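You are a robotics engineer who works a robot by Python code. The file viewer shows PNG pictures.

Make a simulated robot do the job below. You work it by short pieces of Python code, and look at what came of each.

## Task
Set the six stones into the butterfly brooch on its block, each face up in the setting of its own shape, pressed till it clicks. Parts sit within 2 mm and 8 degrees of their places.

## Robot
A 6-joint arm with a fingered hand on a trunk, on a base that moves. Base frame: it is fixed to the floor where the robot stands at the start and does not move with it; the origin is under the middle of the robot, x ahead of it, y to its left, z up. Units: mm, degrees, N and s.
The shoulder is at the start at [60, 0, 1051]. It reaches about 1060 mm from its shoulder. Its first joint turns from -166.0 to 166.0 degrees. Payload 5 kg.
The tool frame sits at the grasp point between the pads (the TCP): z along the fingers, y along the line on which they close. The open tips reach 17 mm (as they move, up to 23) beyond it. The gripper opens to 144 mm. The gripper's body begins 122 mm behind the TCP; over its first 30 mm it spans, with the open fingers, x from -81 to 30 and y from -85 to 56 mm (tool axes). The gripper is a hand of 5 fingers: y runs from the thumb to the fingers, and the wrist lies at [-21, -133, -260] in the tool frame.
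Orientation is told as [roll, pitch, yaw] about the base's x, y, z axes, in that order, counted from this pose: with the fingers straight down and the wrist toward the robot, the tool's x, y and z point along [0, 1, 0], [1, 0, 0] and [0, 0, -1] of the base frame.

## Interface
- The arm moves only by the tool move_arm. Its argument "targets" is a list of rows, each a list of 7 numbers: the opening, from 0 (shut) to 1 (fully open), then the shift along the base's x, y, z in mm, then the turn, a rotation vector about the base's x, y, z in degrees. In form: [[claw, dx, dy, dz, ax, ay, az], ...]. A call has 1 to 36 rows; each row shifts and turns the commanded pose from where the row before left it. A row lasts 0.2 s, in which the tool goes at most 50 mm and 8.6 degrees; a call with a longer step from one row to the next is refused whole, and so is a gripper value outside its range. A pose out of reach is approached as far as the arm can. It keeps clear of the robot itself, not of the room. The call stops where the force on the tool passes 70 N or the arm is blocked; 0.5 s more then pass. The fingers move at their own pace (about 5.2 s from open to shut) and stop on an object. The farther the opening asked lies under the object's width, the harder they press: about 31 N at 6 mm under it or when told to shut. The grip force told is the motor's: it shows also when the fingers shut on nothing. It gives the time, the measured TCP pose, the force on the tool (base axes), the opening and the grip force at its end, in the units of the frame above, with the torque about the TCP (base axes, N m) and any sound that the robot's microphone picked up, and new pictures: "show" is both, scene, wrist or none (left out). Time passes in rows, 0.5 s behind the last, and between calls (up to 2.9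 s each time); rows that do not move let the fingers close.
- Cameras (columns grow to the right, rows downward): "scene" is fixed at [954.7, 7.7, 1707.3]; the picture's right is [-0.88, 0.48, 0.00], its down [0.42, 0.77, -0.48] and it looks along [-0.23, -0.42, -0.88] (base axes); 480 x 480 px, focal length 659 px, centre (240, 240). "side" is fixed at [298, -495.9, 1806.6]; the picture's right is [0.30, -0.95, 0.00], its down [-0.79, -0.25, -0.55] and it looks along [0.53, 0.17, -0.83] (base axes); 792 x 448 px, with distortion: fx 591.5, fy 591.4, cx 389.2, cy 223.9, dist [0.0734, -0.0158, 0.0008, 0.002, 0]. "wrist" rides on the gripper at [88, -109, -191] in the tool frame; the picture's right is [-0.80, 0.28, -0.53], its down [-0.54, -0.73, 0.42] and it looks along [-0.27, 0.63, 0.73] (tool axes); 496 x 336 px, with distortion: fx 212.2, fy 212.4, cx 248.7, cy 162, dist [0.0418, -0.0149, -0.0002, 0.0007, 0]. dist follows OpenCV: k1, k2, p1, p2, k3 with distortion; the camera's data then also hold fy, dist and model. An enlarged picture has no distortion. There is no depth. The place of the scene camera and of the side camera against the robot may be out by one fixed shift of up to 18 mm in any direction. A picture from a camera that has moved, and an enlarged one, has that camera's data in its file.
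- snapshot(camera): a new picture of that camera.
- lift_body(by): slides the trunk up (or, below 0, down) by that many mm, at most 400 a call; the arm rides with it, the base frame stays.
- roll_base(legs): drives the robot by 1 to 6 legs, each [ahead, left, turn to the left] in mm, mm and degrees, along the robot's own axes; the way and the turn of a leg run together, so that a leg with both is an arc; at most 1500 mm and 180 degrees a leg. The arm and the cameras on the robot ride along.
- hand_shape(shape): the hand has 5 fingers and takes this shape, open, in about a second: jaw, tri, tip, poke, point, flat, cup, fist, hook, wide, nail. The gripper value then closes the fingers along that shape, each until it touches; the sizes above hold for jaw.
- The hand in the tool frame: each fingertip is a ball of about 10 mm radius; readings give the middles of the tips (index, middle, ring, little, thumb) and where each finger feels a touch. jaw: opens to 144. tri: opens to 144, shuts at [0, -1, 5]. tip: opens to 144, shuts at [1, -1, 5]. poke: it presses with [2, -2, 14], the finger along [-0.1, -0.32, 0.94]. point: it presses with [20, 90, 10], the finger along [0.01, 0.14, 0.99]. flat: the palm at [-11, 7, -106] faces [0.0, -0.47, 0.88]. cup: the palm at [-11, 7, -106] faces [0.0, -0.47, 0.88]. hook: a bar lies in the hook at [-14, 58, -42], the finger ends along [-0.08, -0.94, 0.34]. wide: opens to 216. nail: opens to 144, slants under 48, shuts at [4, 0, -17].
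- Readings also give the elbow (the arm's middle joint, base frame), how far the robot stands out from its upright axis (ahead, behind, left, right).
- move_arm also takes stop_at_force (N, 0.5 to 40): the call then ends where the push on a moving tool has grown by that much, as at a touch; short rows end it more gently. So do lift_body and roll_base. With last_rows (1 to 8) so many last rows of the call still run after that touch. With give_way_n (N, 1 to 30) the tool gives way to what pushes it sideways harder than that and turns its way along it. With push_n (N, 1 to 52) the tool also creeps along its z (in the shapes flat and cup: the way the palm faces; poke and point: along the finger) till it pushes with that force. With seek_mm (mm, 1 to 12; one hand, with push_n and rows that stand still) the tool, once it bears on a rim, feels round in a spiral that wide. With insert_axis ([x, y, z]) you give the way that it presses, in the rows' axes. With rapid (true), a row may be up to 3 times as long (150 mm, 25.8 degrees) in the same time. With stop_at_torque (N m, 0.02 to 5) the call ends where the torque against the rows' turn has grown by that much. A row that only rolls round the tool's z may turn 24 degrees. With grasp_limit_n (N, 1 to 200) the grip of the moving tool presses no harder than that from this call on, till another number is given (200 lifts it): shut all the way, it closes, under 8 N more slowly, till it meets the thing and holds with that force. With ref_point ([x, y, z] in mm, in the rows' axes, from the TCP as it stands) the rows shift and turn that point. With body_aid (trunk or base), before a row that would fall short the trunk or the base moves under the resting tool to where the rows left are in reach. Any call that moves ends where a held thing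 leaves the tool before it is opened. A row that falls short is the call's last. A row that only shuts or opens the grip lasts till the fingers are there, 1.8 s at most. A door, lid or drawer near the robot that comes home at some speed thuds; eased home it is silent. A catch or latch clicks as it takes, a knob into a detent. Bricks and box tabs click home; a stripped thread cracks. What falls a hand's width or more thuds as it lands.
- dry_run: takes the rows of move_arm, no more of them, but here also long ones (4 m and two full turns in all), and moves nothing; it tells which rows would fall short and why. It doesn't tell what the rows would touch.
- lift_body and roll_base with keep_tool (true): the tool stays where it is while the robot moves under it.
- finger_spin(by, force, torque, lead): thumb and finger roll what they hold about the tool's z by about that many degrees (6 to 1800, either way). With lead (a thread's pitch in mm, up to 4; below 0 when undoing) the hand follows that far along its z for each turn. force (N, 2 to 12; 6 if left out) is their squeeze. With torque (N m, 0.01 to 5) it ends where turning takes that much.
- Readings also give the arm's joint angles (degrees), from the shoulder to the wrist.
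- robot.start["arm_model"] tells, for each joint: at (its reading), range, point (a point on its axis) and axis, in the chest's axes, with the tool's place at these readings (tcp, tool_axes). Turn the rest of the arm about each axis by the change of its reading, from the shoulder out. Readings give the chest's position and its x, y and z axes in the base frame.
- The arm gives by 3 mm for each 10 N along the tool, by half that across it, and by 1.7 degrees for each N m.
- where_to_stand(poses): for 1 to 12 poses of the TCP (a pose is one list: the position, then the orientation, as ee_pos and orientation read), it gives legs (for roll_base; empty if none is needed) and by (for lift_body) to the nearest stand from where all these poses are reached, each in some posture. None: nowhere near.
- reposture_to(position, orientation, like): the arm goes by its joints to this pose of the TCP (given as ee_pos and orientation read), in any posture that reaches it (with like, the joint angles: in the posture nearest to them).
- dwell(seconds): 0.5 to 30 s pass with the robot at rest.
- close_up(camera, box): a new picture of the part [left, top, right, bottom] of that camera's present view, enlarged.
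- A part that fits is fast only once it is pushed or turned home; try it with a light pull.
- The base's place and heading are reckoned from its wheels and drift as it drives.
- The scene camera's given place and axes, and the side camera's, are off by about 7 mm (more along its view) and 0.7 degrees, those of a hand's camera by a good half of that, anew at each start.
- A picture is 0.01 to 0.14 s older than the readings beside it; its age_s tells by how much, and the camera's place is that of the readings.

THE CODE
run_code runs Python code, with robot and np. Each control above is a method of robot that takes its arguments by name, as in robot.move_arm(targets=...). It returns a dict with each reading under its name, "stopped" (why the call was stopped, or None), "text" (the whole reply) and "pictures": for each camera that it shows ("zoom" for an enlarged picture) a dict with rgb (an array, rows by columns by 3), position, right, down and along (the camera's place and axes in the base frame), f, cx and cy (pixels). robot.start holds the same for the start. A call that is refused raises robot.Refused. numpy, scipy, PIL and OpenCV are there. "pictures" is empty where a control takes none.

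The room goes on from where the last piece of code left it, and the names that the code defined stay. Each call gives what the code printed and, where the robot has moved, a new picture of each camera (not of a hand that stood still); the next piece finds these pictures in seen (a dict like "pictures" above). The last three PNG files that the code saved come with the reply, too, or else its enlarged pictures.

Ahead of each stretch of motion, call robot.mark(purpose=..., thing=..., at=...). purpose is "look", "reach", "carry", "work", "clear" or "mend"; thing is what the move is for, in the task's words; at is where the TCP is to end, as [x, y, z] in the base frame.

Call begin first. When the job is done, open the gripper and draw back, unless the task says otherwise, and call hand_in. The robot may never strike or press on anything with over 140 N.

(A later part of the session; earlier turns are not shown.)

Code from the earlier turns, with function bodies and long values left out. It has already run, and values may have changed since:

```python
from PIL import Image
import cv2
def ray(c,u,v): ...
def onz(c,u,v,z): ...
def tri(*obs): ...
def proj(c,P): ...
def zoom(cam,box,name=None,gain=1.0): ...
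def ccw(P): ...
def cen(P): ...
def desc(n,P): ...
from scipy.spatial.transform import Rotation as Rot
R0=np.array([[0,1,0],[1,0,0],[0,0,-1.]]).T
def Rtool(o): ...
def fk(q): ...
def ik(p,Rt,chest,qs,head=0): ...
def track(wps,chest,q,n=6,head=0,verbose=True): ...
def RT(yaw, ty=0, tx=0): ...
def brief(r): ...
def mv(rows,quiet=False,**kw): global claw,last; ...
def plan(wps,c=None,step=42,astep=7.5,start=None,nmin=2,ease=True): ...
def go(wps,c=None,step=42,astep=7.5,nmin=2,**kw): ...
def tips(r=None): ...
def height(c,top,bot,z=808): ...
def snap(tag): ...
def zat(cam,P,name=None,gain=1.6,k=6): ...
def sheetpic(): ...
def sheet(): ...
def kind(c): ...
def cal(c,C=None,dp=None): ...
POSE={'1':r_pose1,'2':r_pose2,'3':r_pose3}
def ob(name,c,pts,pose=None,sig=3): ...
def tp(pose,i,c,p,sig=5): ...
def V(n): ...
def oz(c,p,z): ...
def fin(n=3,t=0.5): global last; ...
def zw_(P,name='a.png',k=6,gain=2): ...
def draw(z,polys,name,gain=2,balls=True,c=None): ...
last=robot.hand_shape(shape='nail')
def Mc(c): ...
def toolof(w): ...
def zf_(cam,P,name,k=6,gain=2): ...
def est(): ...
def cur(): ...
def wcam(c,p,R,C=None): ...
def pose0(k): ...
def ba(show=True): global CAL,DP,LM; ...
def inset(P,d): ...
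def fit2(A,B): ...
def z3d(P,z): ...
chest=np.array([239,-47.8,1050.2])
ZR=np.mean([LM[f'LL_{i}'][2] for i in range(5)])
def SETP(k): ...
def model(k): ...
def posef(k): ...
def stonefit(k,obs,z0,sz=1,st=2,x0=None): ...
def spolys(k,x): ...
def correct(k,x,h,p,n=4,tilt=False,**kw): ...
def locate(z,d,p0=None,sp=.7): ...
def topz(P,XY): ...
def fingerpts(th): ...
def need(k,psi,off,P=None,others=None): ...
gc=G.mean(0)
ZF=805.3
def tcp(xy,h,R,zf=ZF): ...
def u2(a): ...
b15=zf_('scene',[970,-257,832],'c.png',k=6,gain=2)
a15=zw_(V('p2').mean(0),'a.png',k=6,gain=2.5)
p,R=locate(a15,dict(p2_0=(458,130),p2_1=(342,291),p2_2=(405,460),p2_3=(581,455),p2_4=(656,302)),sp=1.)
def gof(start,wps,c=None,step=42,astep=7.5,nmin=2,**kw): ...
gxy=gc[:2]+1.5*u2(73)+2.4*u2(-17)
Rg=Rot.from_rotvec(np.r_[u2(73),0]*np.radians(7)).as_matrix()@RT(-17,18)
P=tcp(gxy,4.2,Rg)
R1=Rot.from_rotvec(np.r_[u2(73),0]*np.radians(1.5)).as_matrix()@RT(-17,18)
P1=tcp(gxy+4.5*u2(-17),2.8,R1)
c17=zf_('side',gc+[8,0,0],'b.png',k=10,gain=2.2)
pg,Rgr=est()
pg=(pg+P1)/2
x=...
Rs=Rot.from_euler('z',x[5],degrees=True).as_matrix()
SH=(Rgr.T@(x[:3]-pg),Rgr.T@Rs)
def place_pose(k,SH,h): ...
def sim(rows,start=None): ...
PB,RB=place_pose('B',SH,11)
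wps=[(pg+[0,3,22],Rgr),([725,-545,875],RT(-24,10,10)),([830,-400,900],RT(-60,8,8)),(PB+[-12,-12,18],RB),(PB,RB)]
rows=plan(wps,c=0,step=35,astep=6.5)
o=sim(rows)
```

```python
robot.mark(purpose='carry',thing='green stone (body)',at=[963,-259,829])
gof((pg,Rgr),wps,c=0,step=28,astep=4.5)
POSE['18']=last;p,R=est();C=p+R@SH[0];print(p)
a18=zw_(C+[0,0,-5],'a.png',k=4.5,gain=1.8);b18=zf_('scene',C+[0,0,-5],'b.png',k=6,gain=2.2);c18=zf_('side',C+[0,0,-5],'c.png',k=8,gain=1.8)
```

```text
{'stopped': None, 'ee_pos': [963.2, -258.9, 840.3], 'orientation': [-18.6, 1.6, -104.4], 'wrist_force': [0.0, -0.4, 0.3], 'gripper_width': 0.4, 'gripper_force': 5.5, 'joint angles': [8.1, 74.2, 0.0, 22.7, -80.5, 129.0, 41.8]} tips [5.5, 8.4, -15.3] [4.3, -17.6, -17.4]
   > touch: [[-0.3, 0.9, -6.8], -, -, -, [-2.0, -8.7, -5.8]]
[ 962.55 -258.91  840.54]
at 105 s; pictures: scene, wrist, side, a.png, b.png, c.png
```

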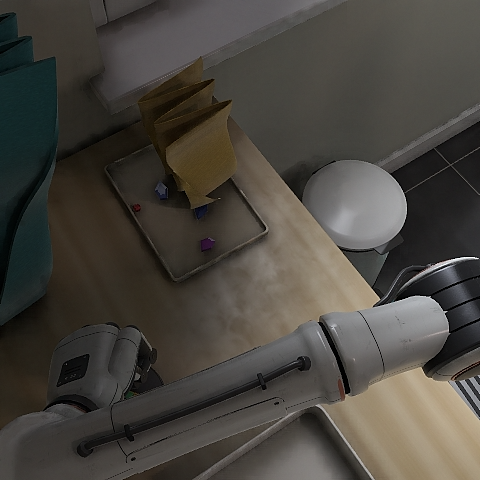

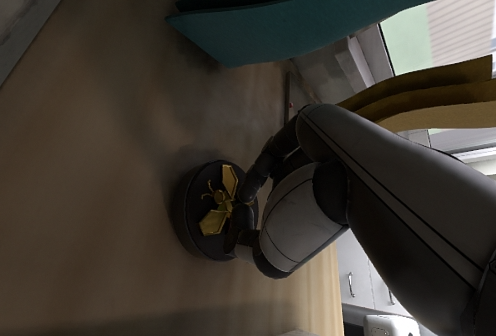

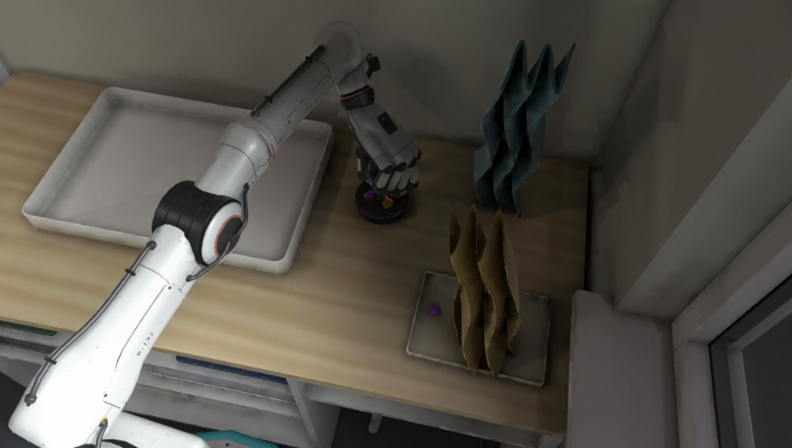

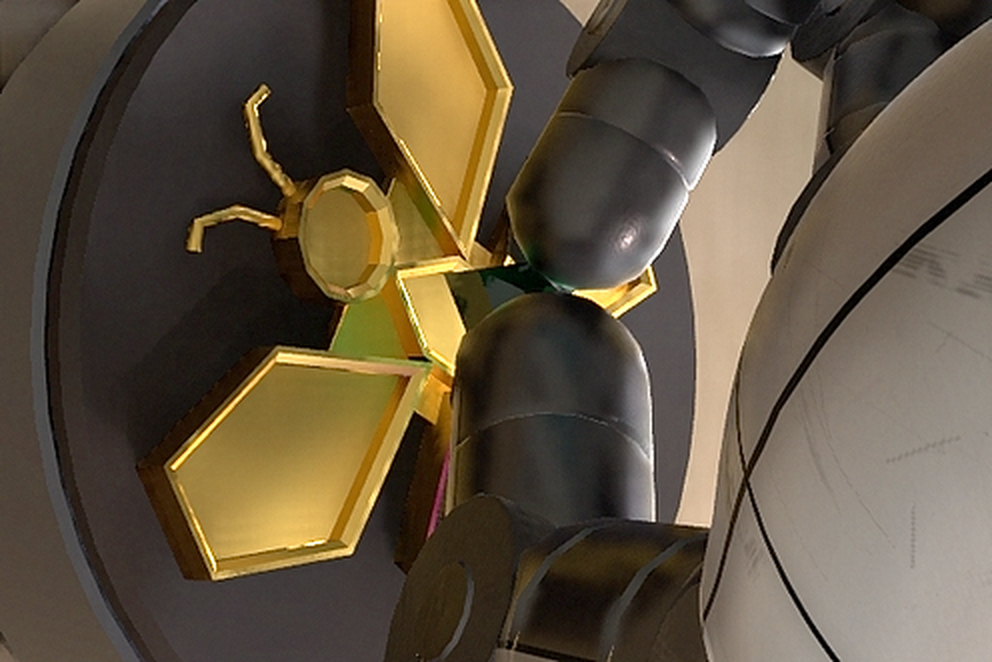

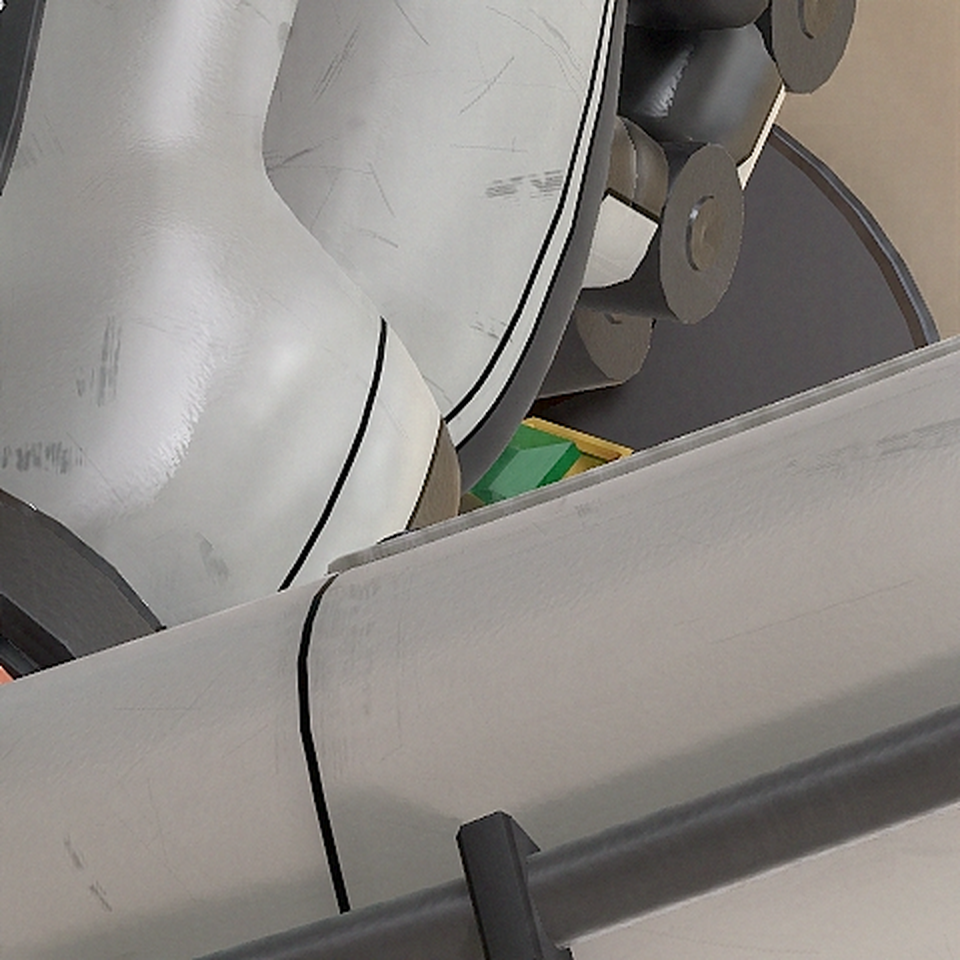

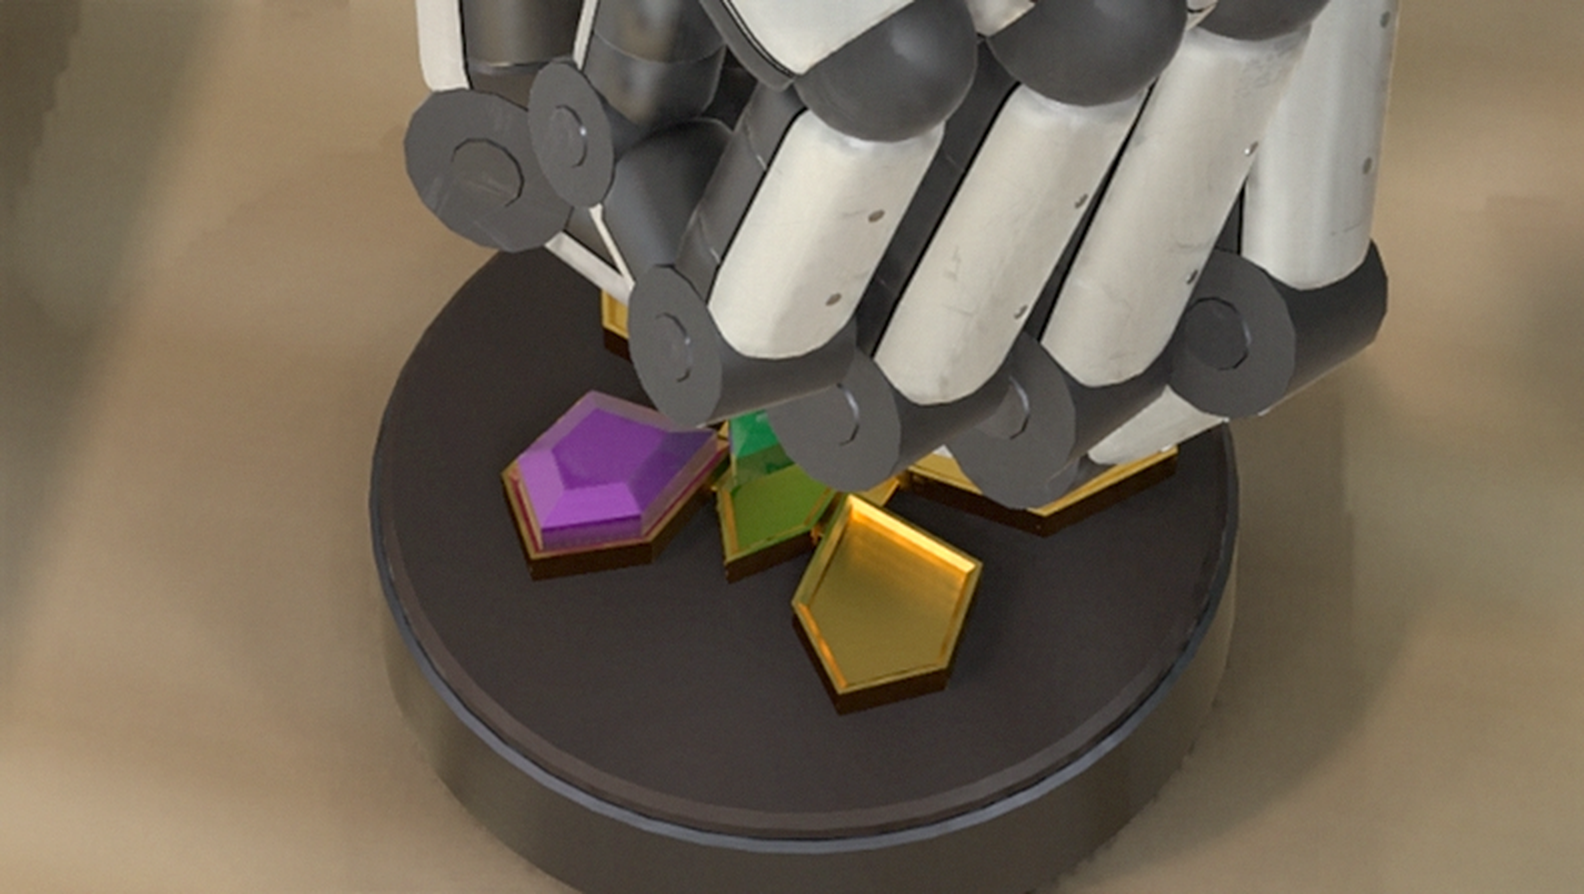

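```python
ob('LU',a18,[None,(353,555),(214,580),(164,464),(276,346)],'18');ob('RU',a18,[None,(513,88),None,None,(372,102)],'18');ob('B',a18,[(395,270)],'18');ob('H',a18,[(348,236)],'18');ob('RL',a18,[None,None,None,(657,289)],'18')
ba();ZR=np.mean([LM[f'LL_{i}'][2] for i in range(5)])
def crop(z,x0,y0,w,h,gain,sc=4):
    im=(255*np.clip(z['rgb']/255.*gain,0,1)**0.7).astype(np.uint8);im=cv2.resize(im,None,fx=2*sc,fy=2*sc,interpolation=cv2.INTER_CUBIC)[y0*sc:(y0+h)*sc,x0*sc:(x0+w)*sc].copy()
    for u in range((x0//20+1)*20,x0+w,20): cv2.line(im,((u-x0)*sc,0),((u-x0)*sc,10),(255,255,255));cv2.putText(im,str(u),((u-x0)*sc-14,24),0,.45,(255,255,255))
    for v in range((y0//20+1)*20,y0+h,20): cv2.line(im,(0,(v-y0)*sc),(10,(v-y0)*sc),(255,255,255));cv2.putText(im,str(v),(12,(v-y0)*sc+5),0,.45,(255,255,255))
    return im
Image.fromarray(crop(a18,420,230,180,130,6)).save('a.png');Image.fromarray(crop(b18,460,400,180,130,3)).save('b.png');Image.fromarray(crop(c18,690,390,180,130,3)).save('c.png')
```

```text
rms 0.5810433567063167 max 2.446111502096528
{'scene': array([ 0.84, -3.12,  3.19, -0.46,  0.7 , -0.93]), 'side': array([-4.57,  5.43, -3.84, -0.07, -0.27, -0.1 ]), 'wrist': array([ 6.1 ,  0.32, -4.32,  0.12,  0.37,  0.36])}
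{'1': array([-0.03,  0.44, -0.25,  0.02,  0.01,  0.01]), '10': array([-0.22,  0.08, -0.11, -0.  ,  0.  ,  0.01]), '18': array([ 0.25,  0.16, -0.12, -0.01,  0.01,  0.  ]), '2': array([ 0.11, -0.61,  0.33, -0.02, -0.02,  0.01]), '3': array([-0.09, -0.29,  0.14, -0.03, -0.02, -0.04]), '4': array([-0.39, -0.18,  0.24, -0.01,  0.01,  0.  ]), '6': array([-0.25,  0.78, -0.32,  0.05,  0.03, -0.  ]), '7': array([ 0.58,  0.01, -0.13, -0.01, -0.  ,  0.01]), '8': array([ 0.09, -0.46,  0.16, -0.  , -0.  , -0.01]), '9': array([ 0.02,  0.13, -0.03, -0.01,  0.  ,  0.01])}
tip res [-1.16  0.05  0.75 -0.84  0.2  -0.45 -0.39  0.18  0.62 -0.33 -0.13 -0.32 -0.04  0.09  0.03  0.84  0.29 -0.27 -0.29  1.  ]
z [np.float64(810.9224065147312), np.float64(833.0182694656078)]
at 105 s; pictures: a.png, b.png, c.png
```

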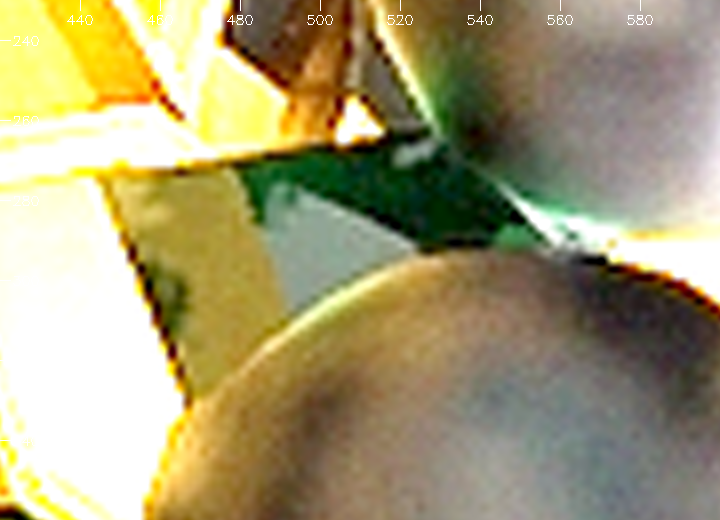

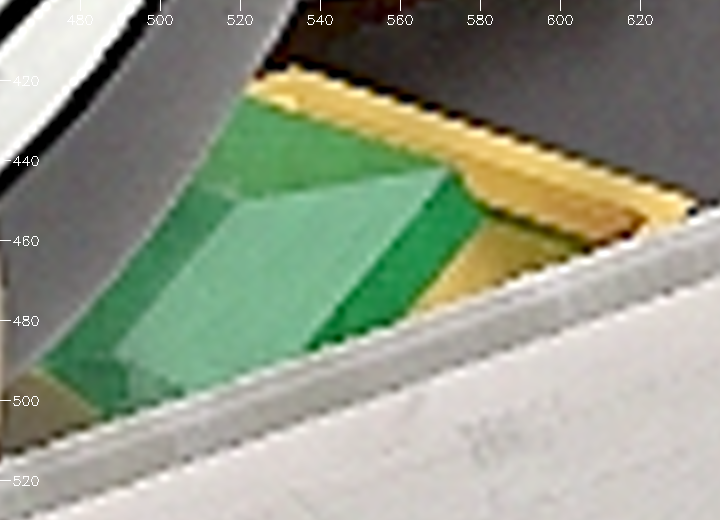

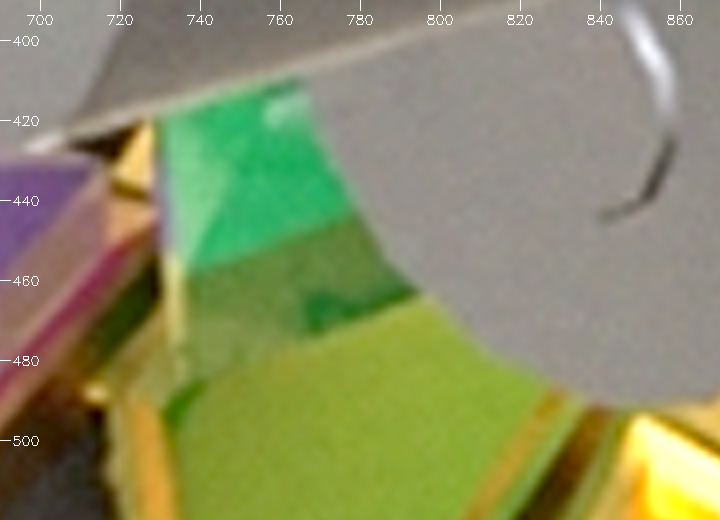

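```python
p,R=posef('18');wc=wcam(a18,p,R);print(p,ZR)
x=stonefit('B',[(wc,dict(b0=(445,275),t0=(478,271),t5=(528,262))),(cal(b18),dict(t3=(572,442),b3=(581,453),c3=(519,451),c2=(489,487))),(cal(c18),dict(t3=(736,457),b3=(738,485),c3=(760,418)))],(p+R@SH[0])[2],st=4)
draw(a18,spolys('B',x)+[SETP('B')],'a.png',c=wc,balls=False,gain=1.8);draw(c18,spolys('B',x)+[SETP('B')],'b.png',balls=False,gain=1.6)
xl=stonefit('LL',[(cal(b15),dict(t0=(540,543),t1=(592,684),t2=(728,674),t3=(782,578),t4=(689,517))),(cal(c18),dict(t0=(716,429),t1=(593,390),t2=(517,457),t3=(541,529),t4=(641,516)))],ZR-1.5,sz=3)
```

```text
[ 962.8  -258.74  840.43] 833.0193632145068
stone [ 968.2  -256.26  841.99   -0.      2.2    -0.84] off [2.02 0.88] height over rim 8.97 rms 0.47 sd [0.21 0.17 0.19 1.45 1.15 0.63]
stone [ 957.02 -235.15  831.98    1.     -0.65   -0.02] off [-0.25  0.04] height over rim -1.04 rms 0.49 sd [0.15 0.15 0.24 1.22 1.16 0.47]
at 105 s; pictures: a.png, b.png
```

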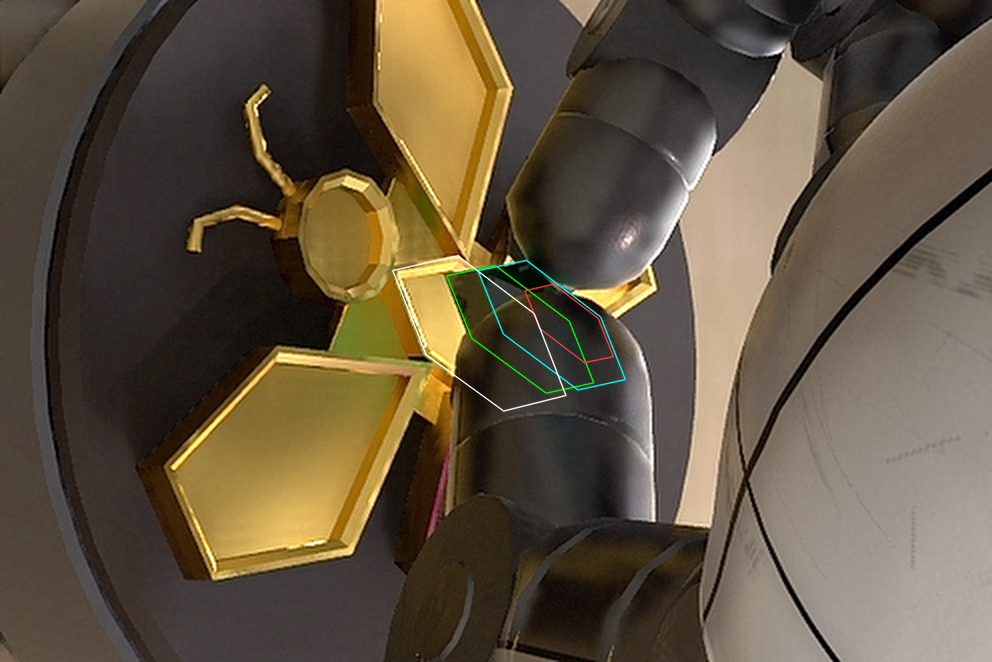

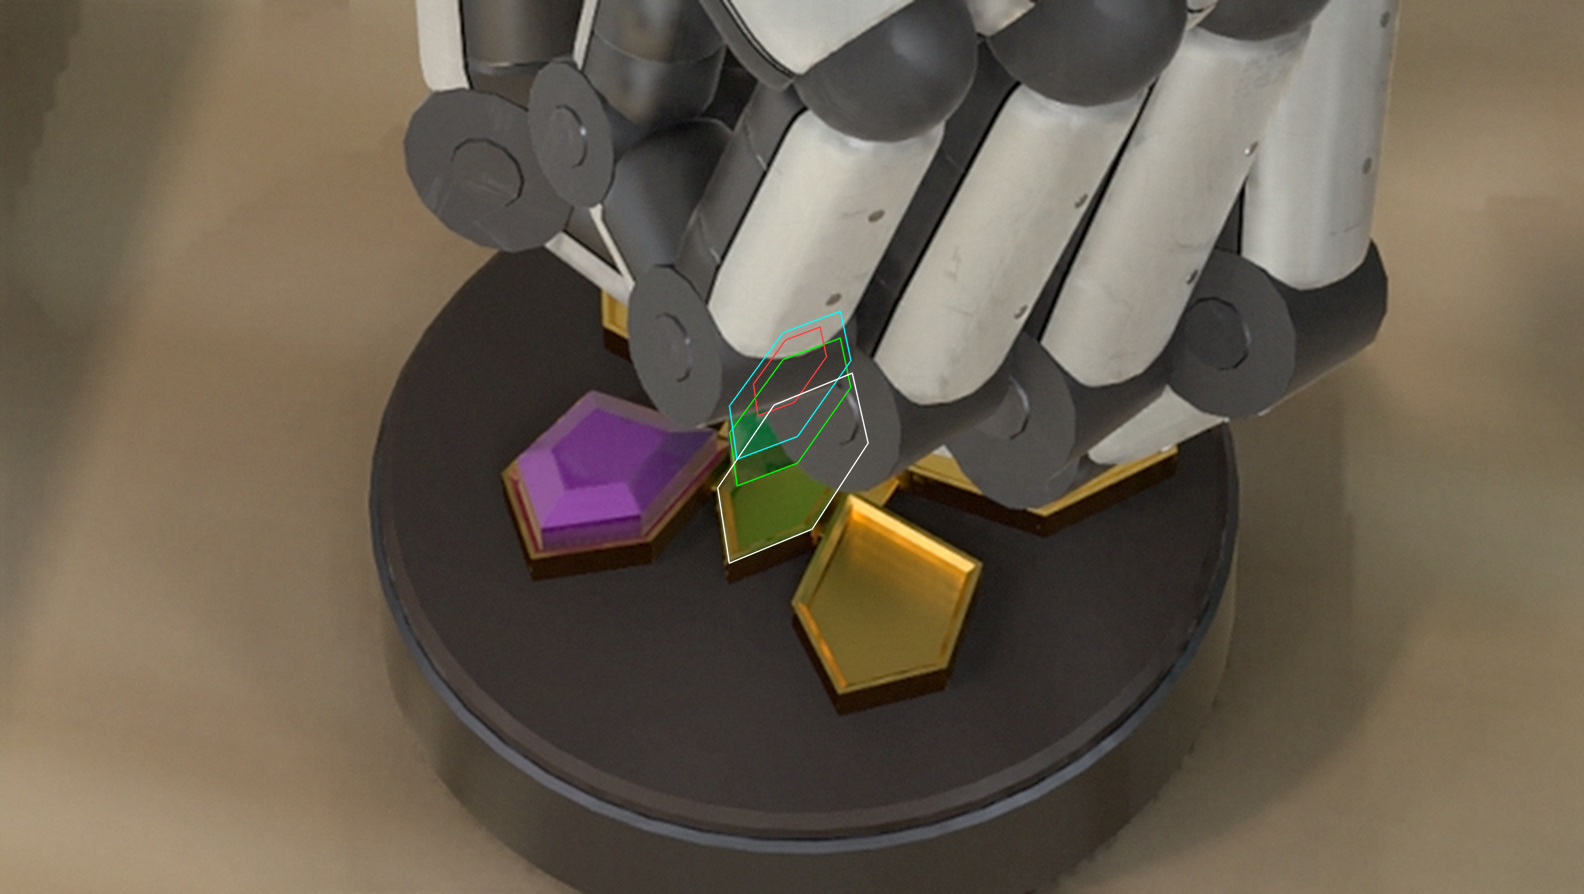

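```python
correct('B',x,1.5,p,stop_at_force=3)
p19=p+np.r_[model('B')[1],ZR+1.5]-x[:3];C=np.r_[model('B')[1],ZR+1.5];xe=np.r_[C,x[3],x[4],0]
a19=zw_(C,None,k=5);b19=zf_('scene',C,None,k=8);c19=zf_('side',C,None,k=12)
p,R=est();print(p,p19)
draw(a19,spolys('B',xe)[:2]+[SETP('B')],'a.png',c=wcam(a19,p19,R),balls=False,gain=2.5);draw(b19,spolys('B',xe)[:2],'b.png',balls=False,gain=2.2);draw(c19,spolys('B',xe)[:2],'c.png',balls=False,gain=1.8)
```

```text
d [-1.98 -0.96 -7.47] [ 0.   -0.    0.84]
{'stopped': None, 'ee_pos': [962.5, -260.2, 833.2], 'orientation': [-18.4, 1.5, -103.3], 'wrist_force': [-0.1, 0.4, -0.6], 'gripper_width': 0.4, 'gripper_force': 4.8, 'joint angles': [8.0, 71.6, 0.0, 28.5, -77.3, 123.7, 46.4]} tips [5.5, 8.4, -15.3] [4.3, -17.6, -17.4]
   > touch: [[0.5, 0.3, -6.9], -, -, -, [-1.9, -9.0, -6.2]]
[ 962.21 -259.75  832.88] [ 960.78 -259.62  832.96]
at 107 s; pictures: scene, wrist, side, a.png, b.png, c.png
```

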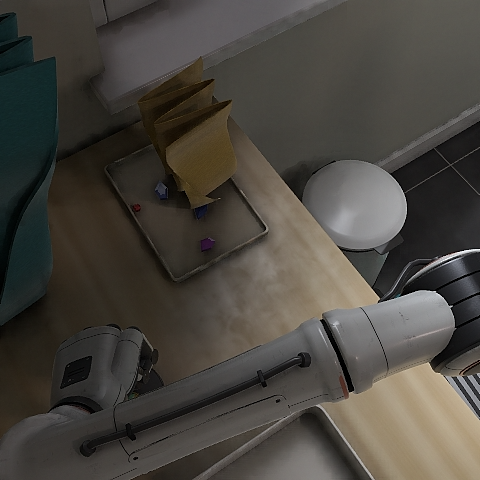

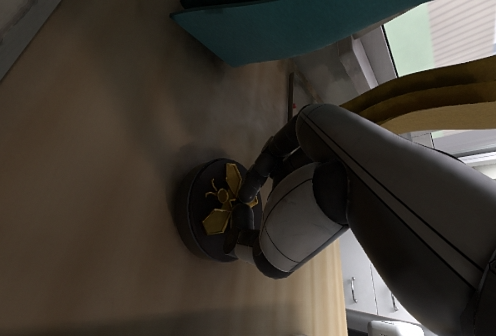

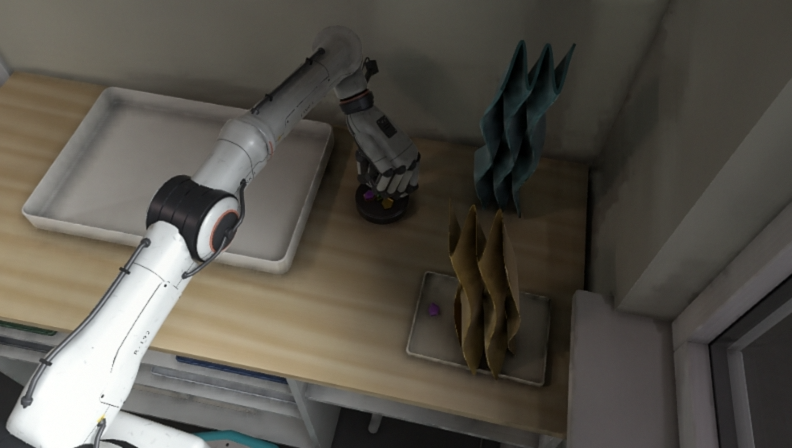

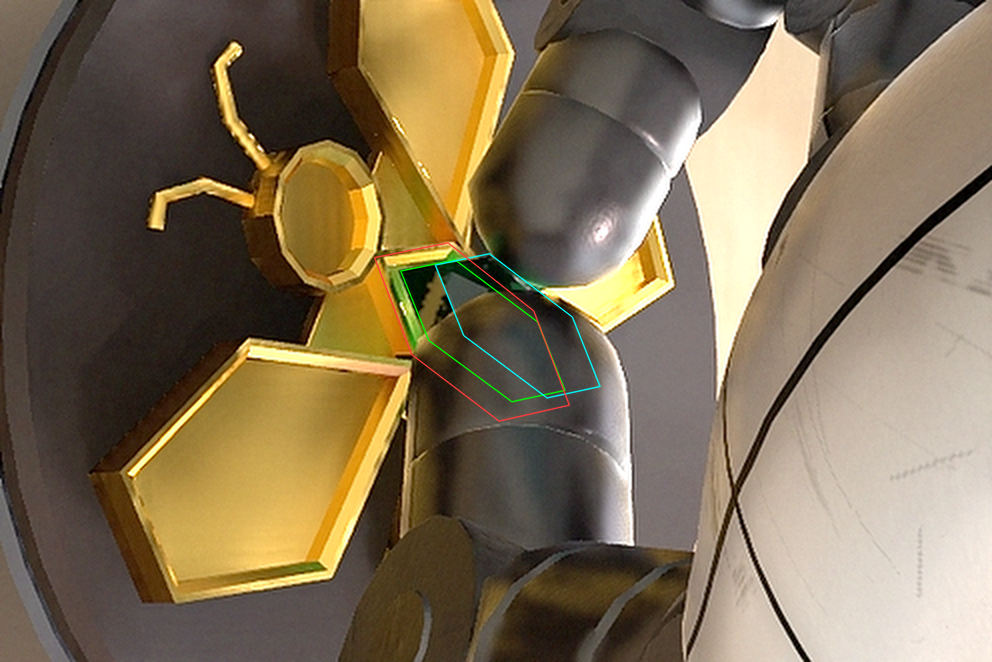

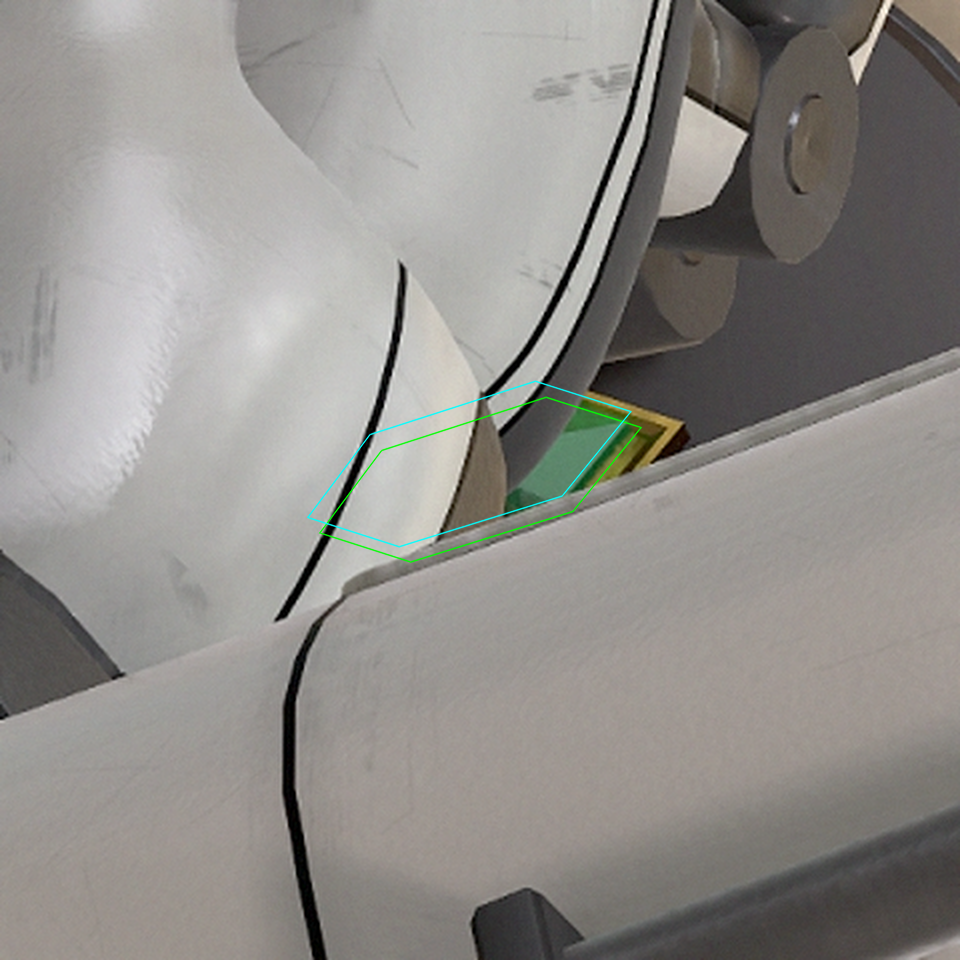

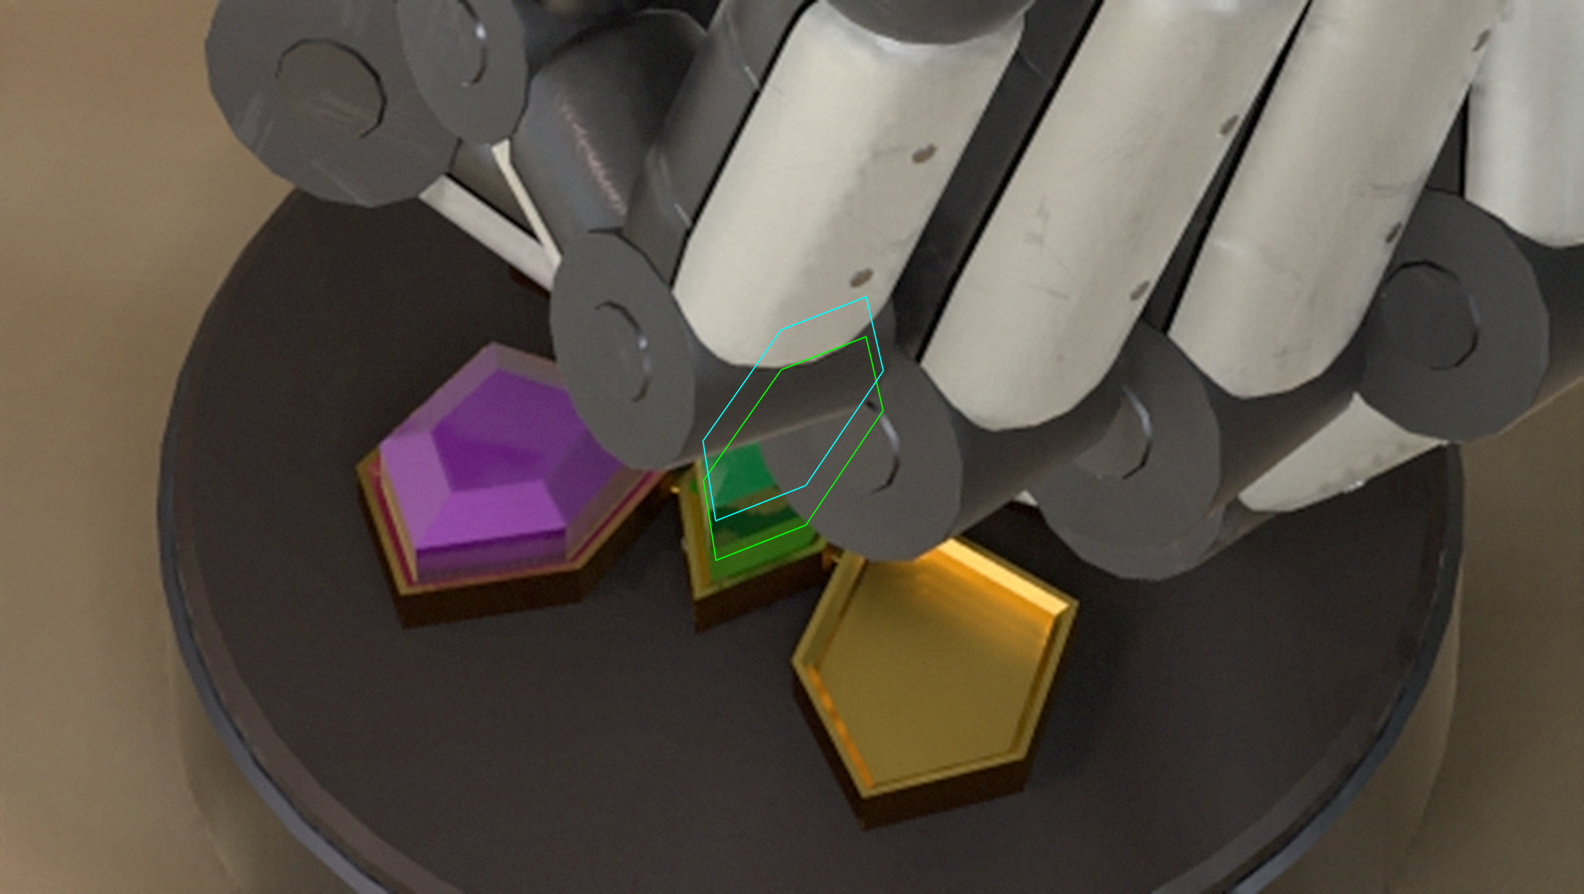

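```python
robot.mark(purpose='work',thing='green stone (body)',at=[961,-260,829])
mv([[0,-.7,0,-.7,0,0,0]]+[[0,0,0,-.7,0,0,0]]*9,stop_at_force=6)
print(est()[0])
xe=np.r_[model('B')[1],ZR-1.1,0,0,0]
b20=zf_('scene',C,None,k=8);c20=zf_('side',C,None,k=12);a20=zw_(C,'a.png',k=5,gain=2.5)
draw(b20,spolys('B',xe)[1:2],'b.png',balls=False,gain=2.2);draw(c20,spolys('B',xe)[1:2],'c.png',balls=False,gain=1.8)
```

```text
{'stopped': "stopped in row 9: the force on the tool changed by as much as was asked; the commanded pose now lies on the row's line, as far along as the tool got", 'ee_pos': [962.1, -260.7, 831.8], 'orientation': [-18.3, 1.5, -103.3], 'wrist_force': [-1.3, -1.0, 2.0], 'gripper_width': 0.5, 'gripper_force': 5.0, 'joint angles': [8.1, 71.7, 0.0, 28.7, -77.0, 123.2, 46.8]} tips [5.5, 8.4, -15.3] [4.3, -17.6, -17.4]
   > touch: [[2.1, 1.1, -5.8], -, -, -, [-0.7, -9.4, -5.8]]
   > stopped in row 9: the force on the tool changed by as much as was asked; the commanded pose now lies on the row's line, as far along as the tool got
[ 961.89 -260.2   831.57]
at 109 s; pictures: scene, wrist, side, a.png, b.png, c.png
```

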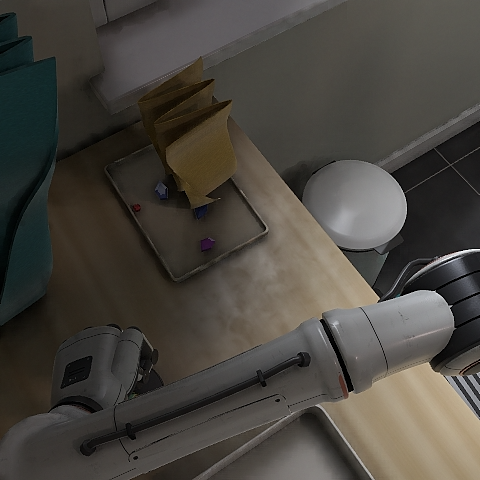

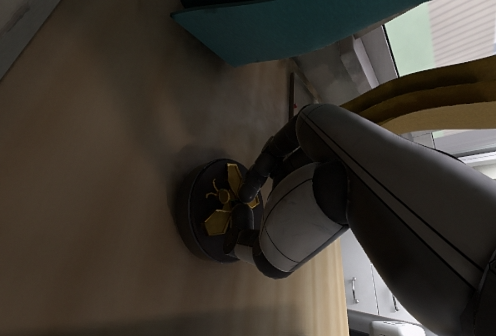

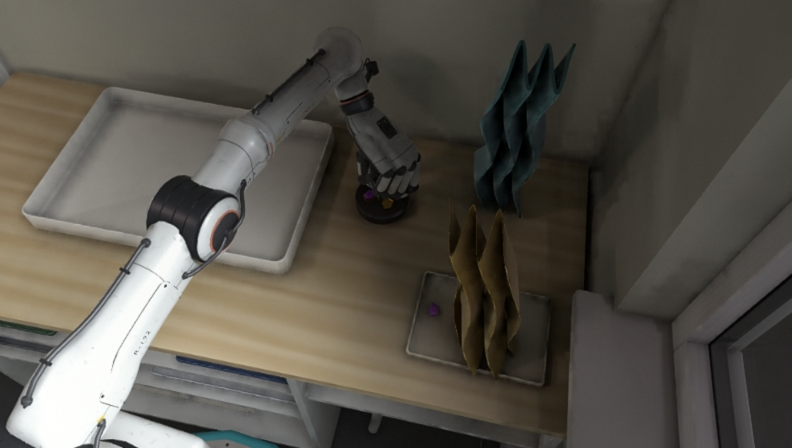

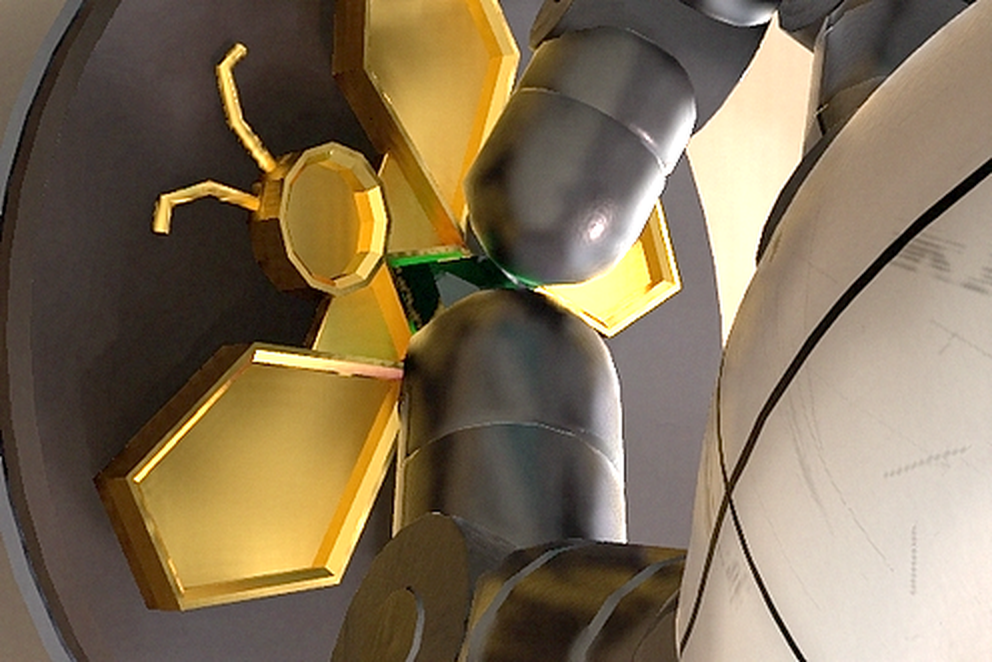

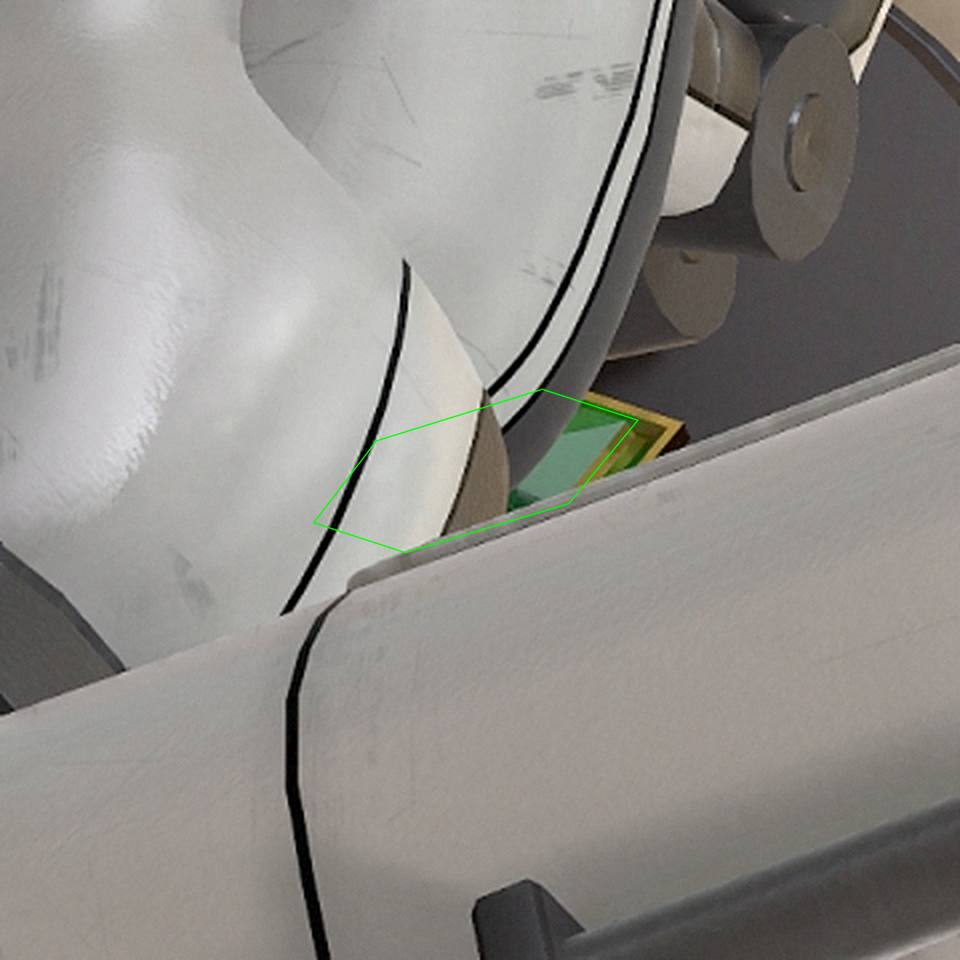

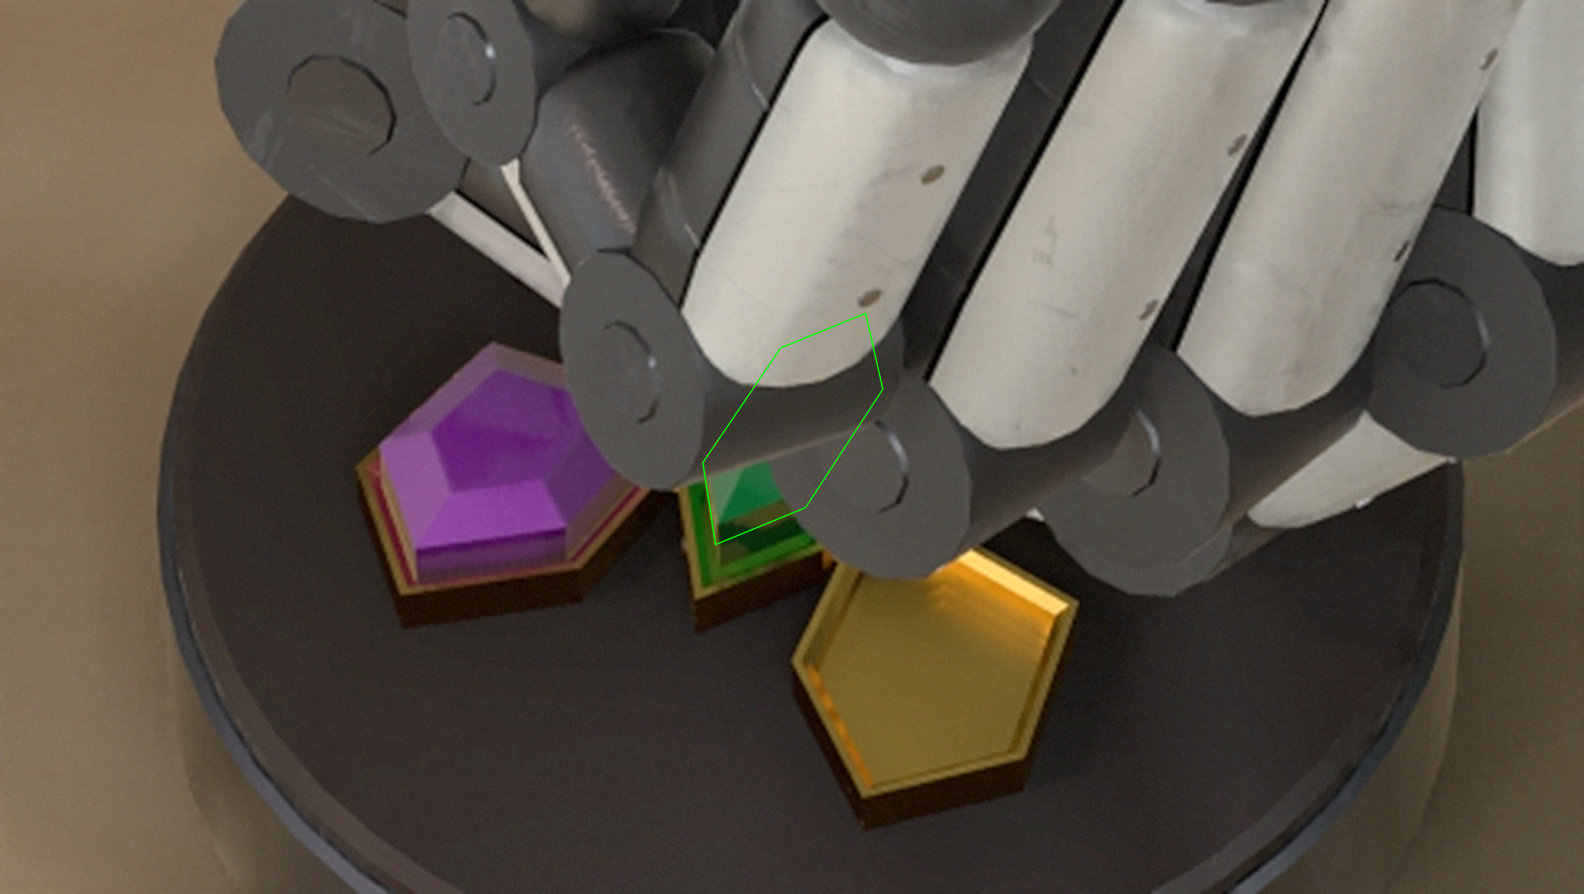

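```python
mv([[0,-.4,.1,1.5,0,0,0],[0,-1.0,.2,.3,0,0,0]])
b20=zf_('scene',C,None,k=8);c20=zf_('side',C,None,k=12)
Image.fromarray(np.hstack([crop(b20,540,370,180,130,3),crop(c20,660,480,180,130,3)])).save('a.png')
mv([[0,0,0,-.7,0,0,0]]*10,stop_at_force=6)
print(est()[0])
b21=zf_('scene',C,None,k=8);c21=zf_('side',C,None,k=12)
Image.fromarray(np.hstack([crop(b21,540,370,180,130,3),crop(c21,660,480,180,130,3)])).save('b.png')
print(proj(cal(b21),spolys('B',xe)[1][3])*2,proj(cal(c21),spolys('B',xe)[1][3])*2)
```

```text
{'stopped': None, 'ee_pos': [960.0, -259.5, 832.2], 'orientation': [-18.3, 1.5, -103.3], 'wrist_force': [0.4, -0.7, 0.8], 'gripper_width': 0.3, 'gripper_force': 4.6, 'joint angles': [8.1, 70.6, 0.0, 30.5, -76.4, 122.3, 47.7]} tips [5.5, 8.4, -15.3] [4.3, -17.6, -17.4]
   > touch: [[0.3, 0.6, -7.0], -, -, -, [-1.9, -9.3, -6.0]]
{'stopped': "stopped in row 8: the force on the tool changed by as much as was asked; the commanded pose now lies on the row's line, as far along as the tool got", 'ee_pos': [960.2, -260.4, 832.0], 'orientation': [-18.3, 1.5, -103.3], 'wrist_force': [1.6, 0.4, 0.5], 'gripper_width': 0.4, 'gripper_force': 4.3, 'joint angles': [8.1, 70.8, 0.0, 30.3, -76.3, 122.2, 47.8]} tips [5.5, 8.4, -15.3] [4.3, -17.6, -17.4]
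   > touch: [[2.1, 1.8, -6.1], -, -, -, [-0.8, -9.4, -5.9]]
   > stopped in row 8: the force on the tool changed by as much as was asked; the commanded pose now lies on the row's line, as far along as the tool got
[ 960.15 -259.7   831.82]
[[637.92 420.24]] [[715.5 544.6]]
at 112 s; pictures: scene, wrist, side, a.png, b.png
```

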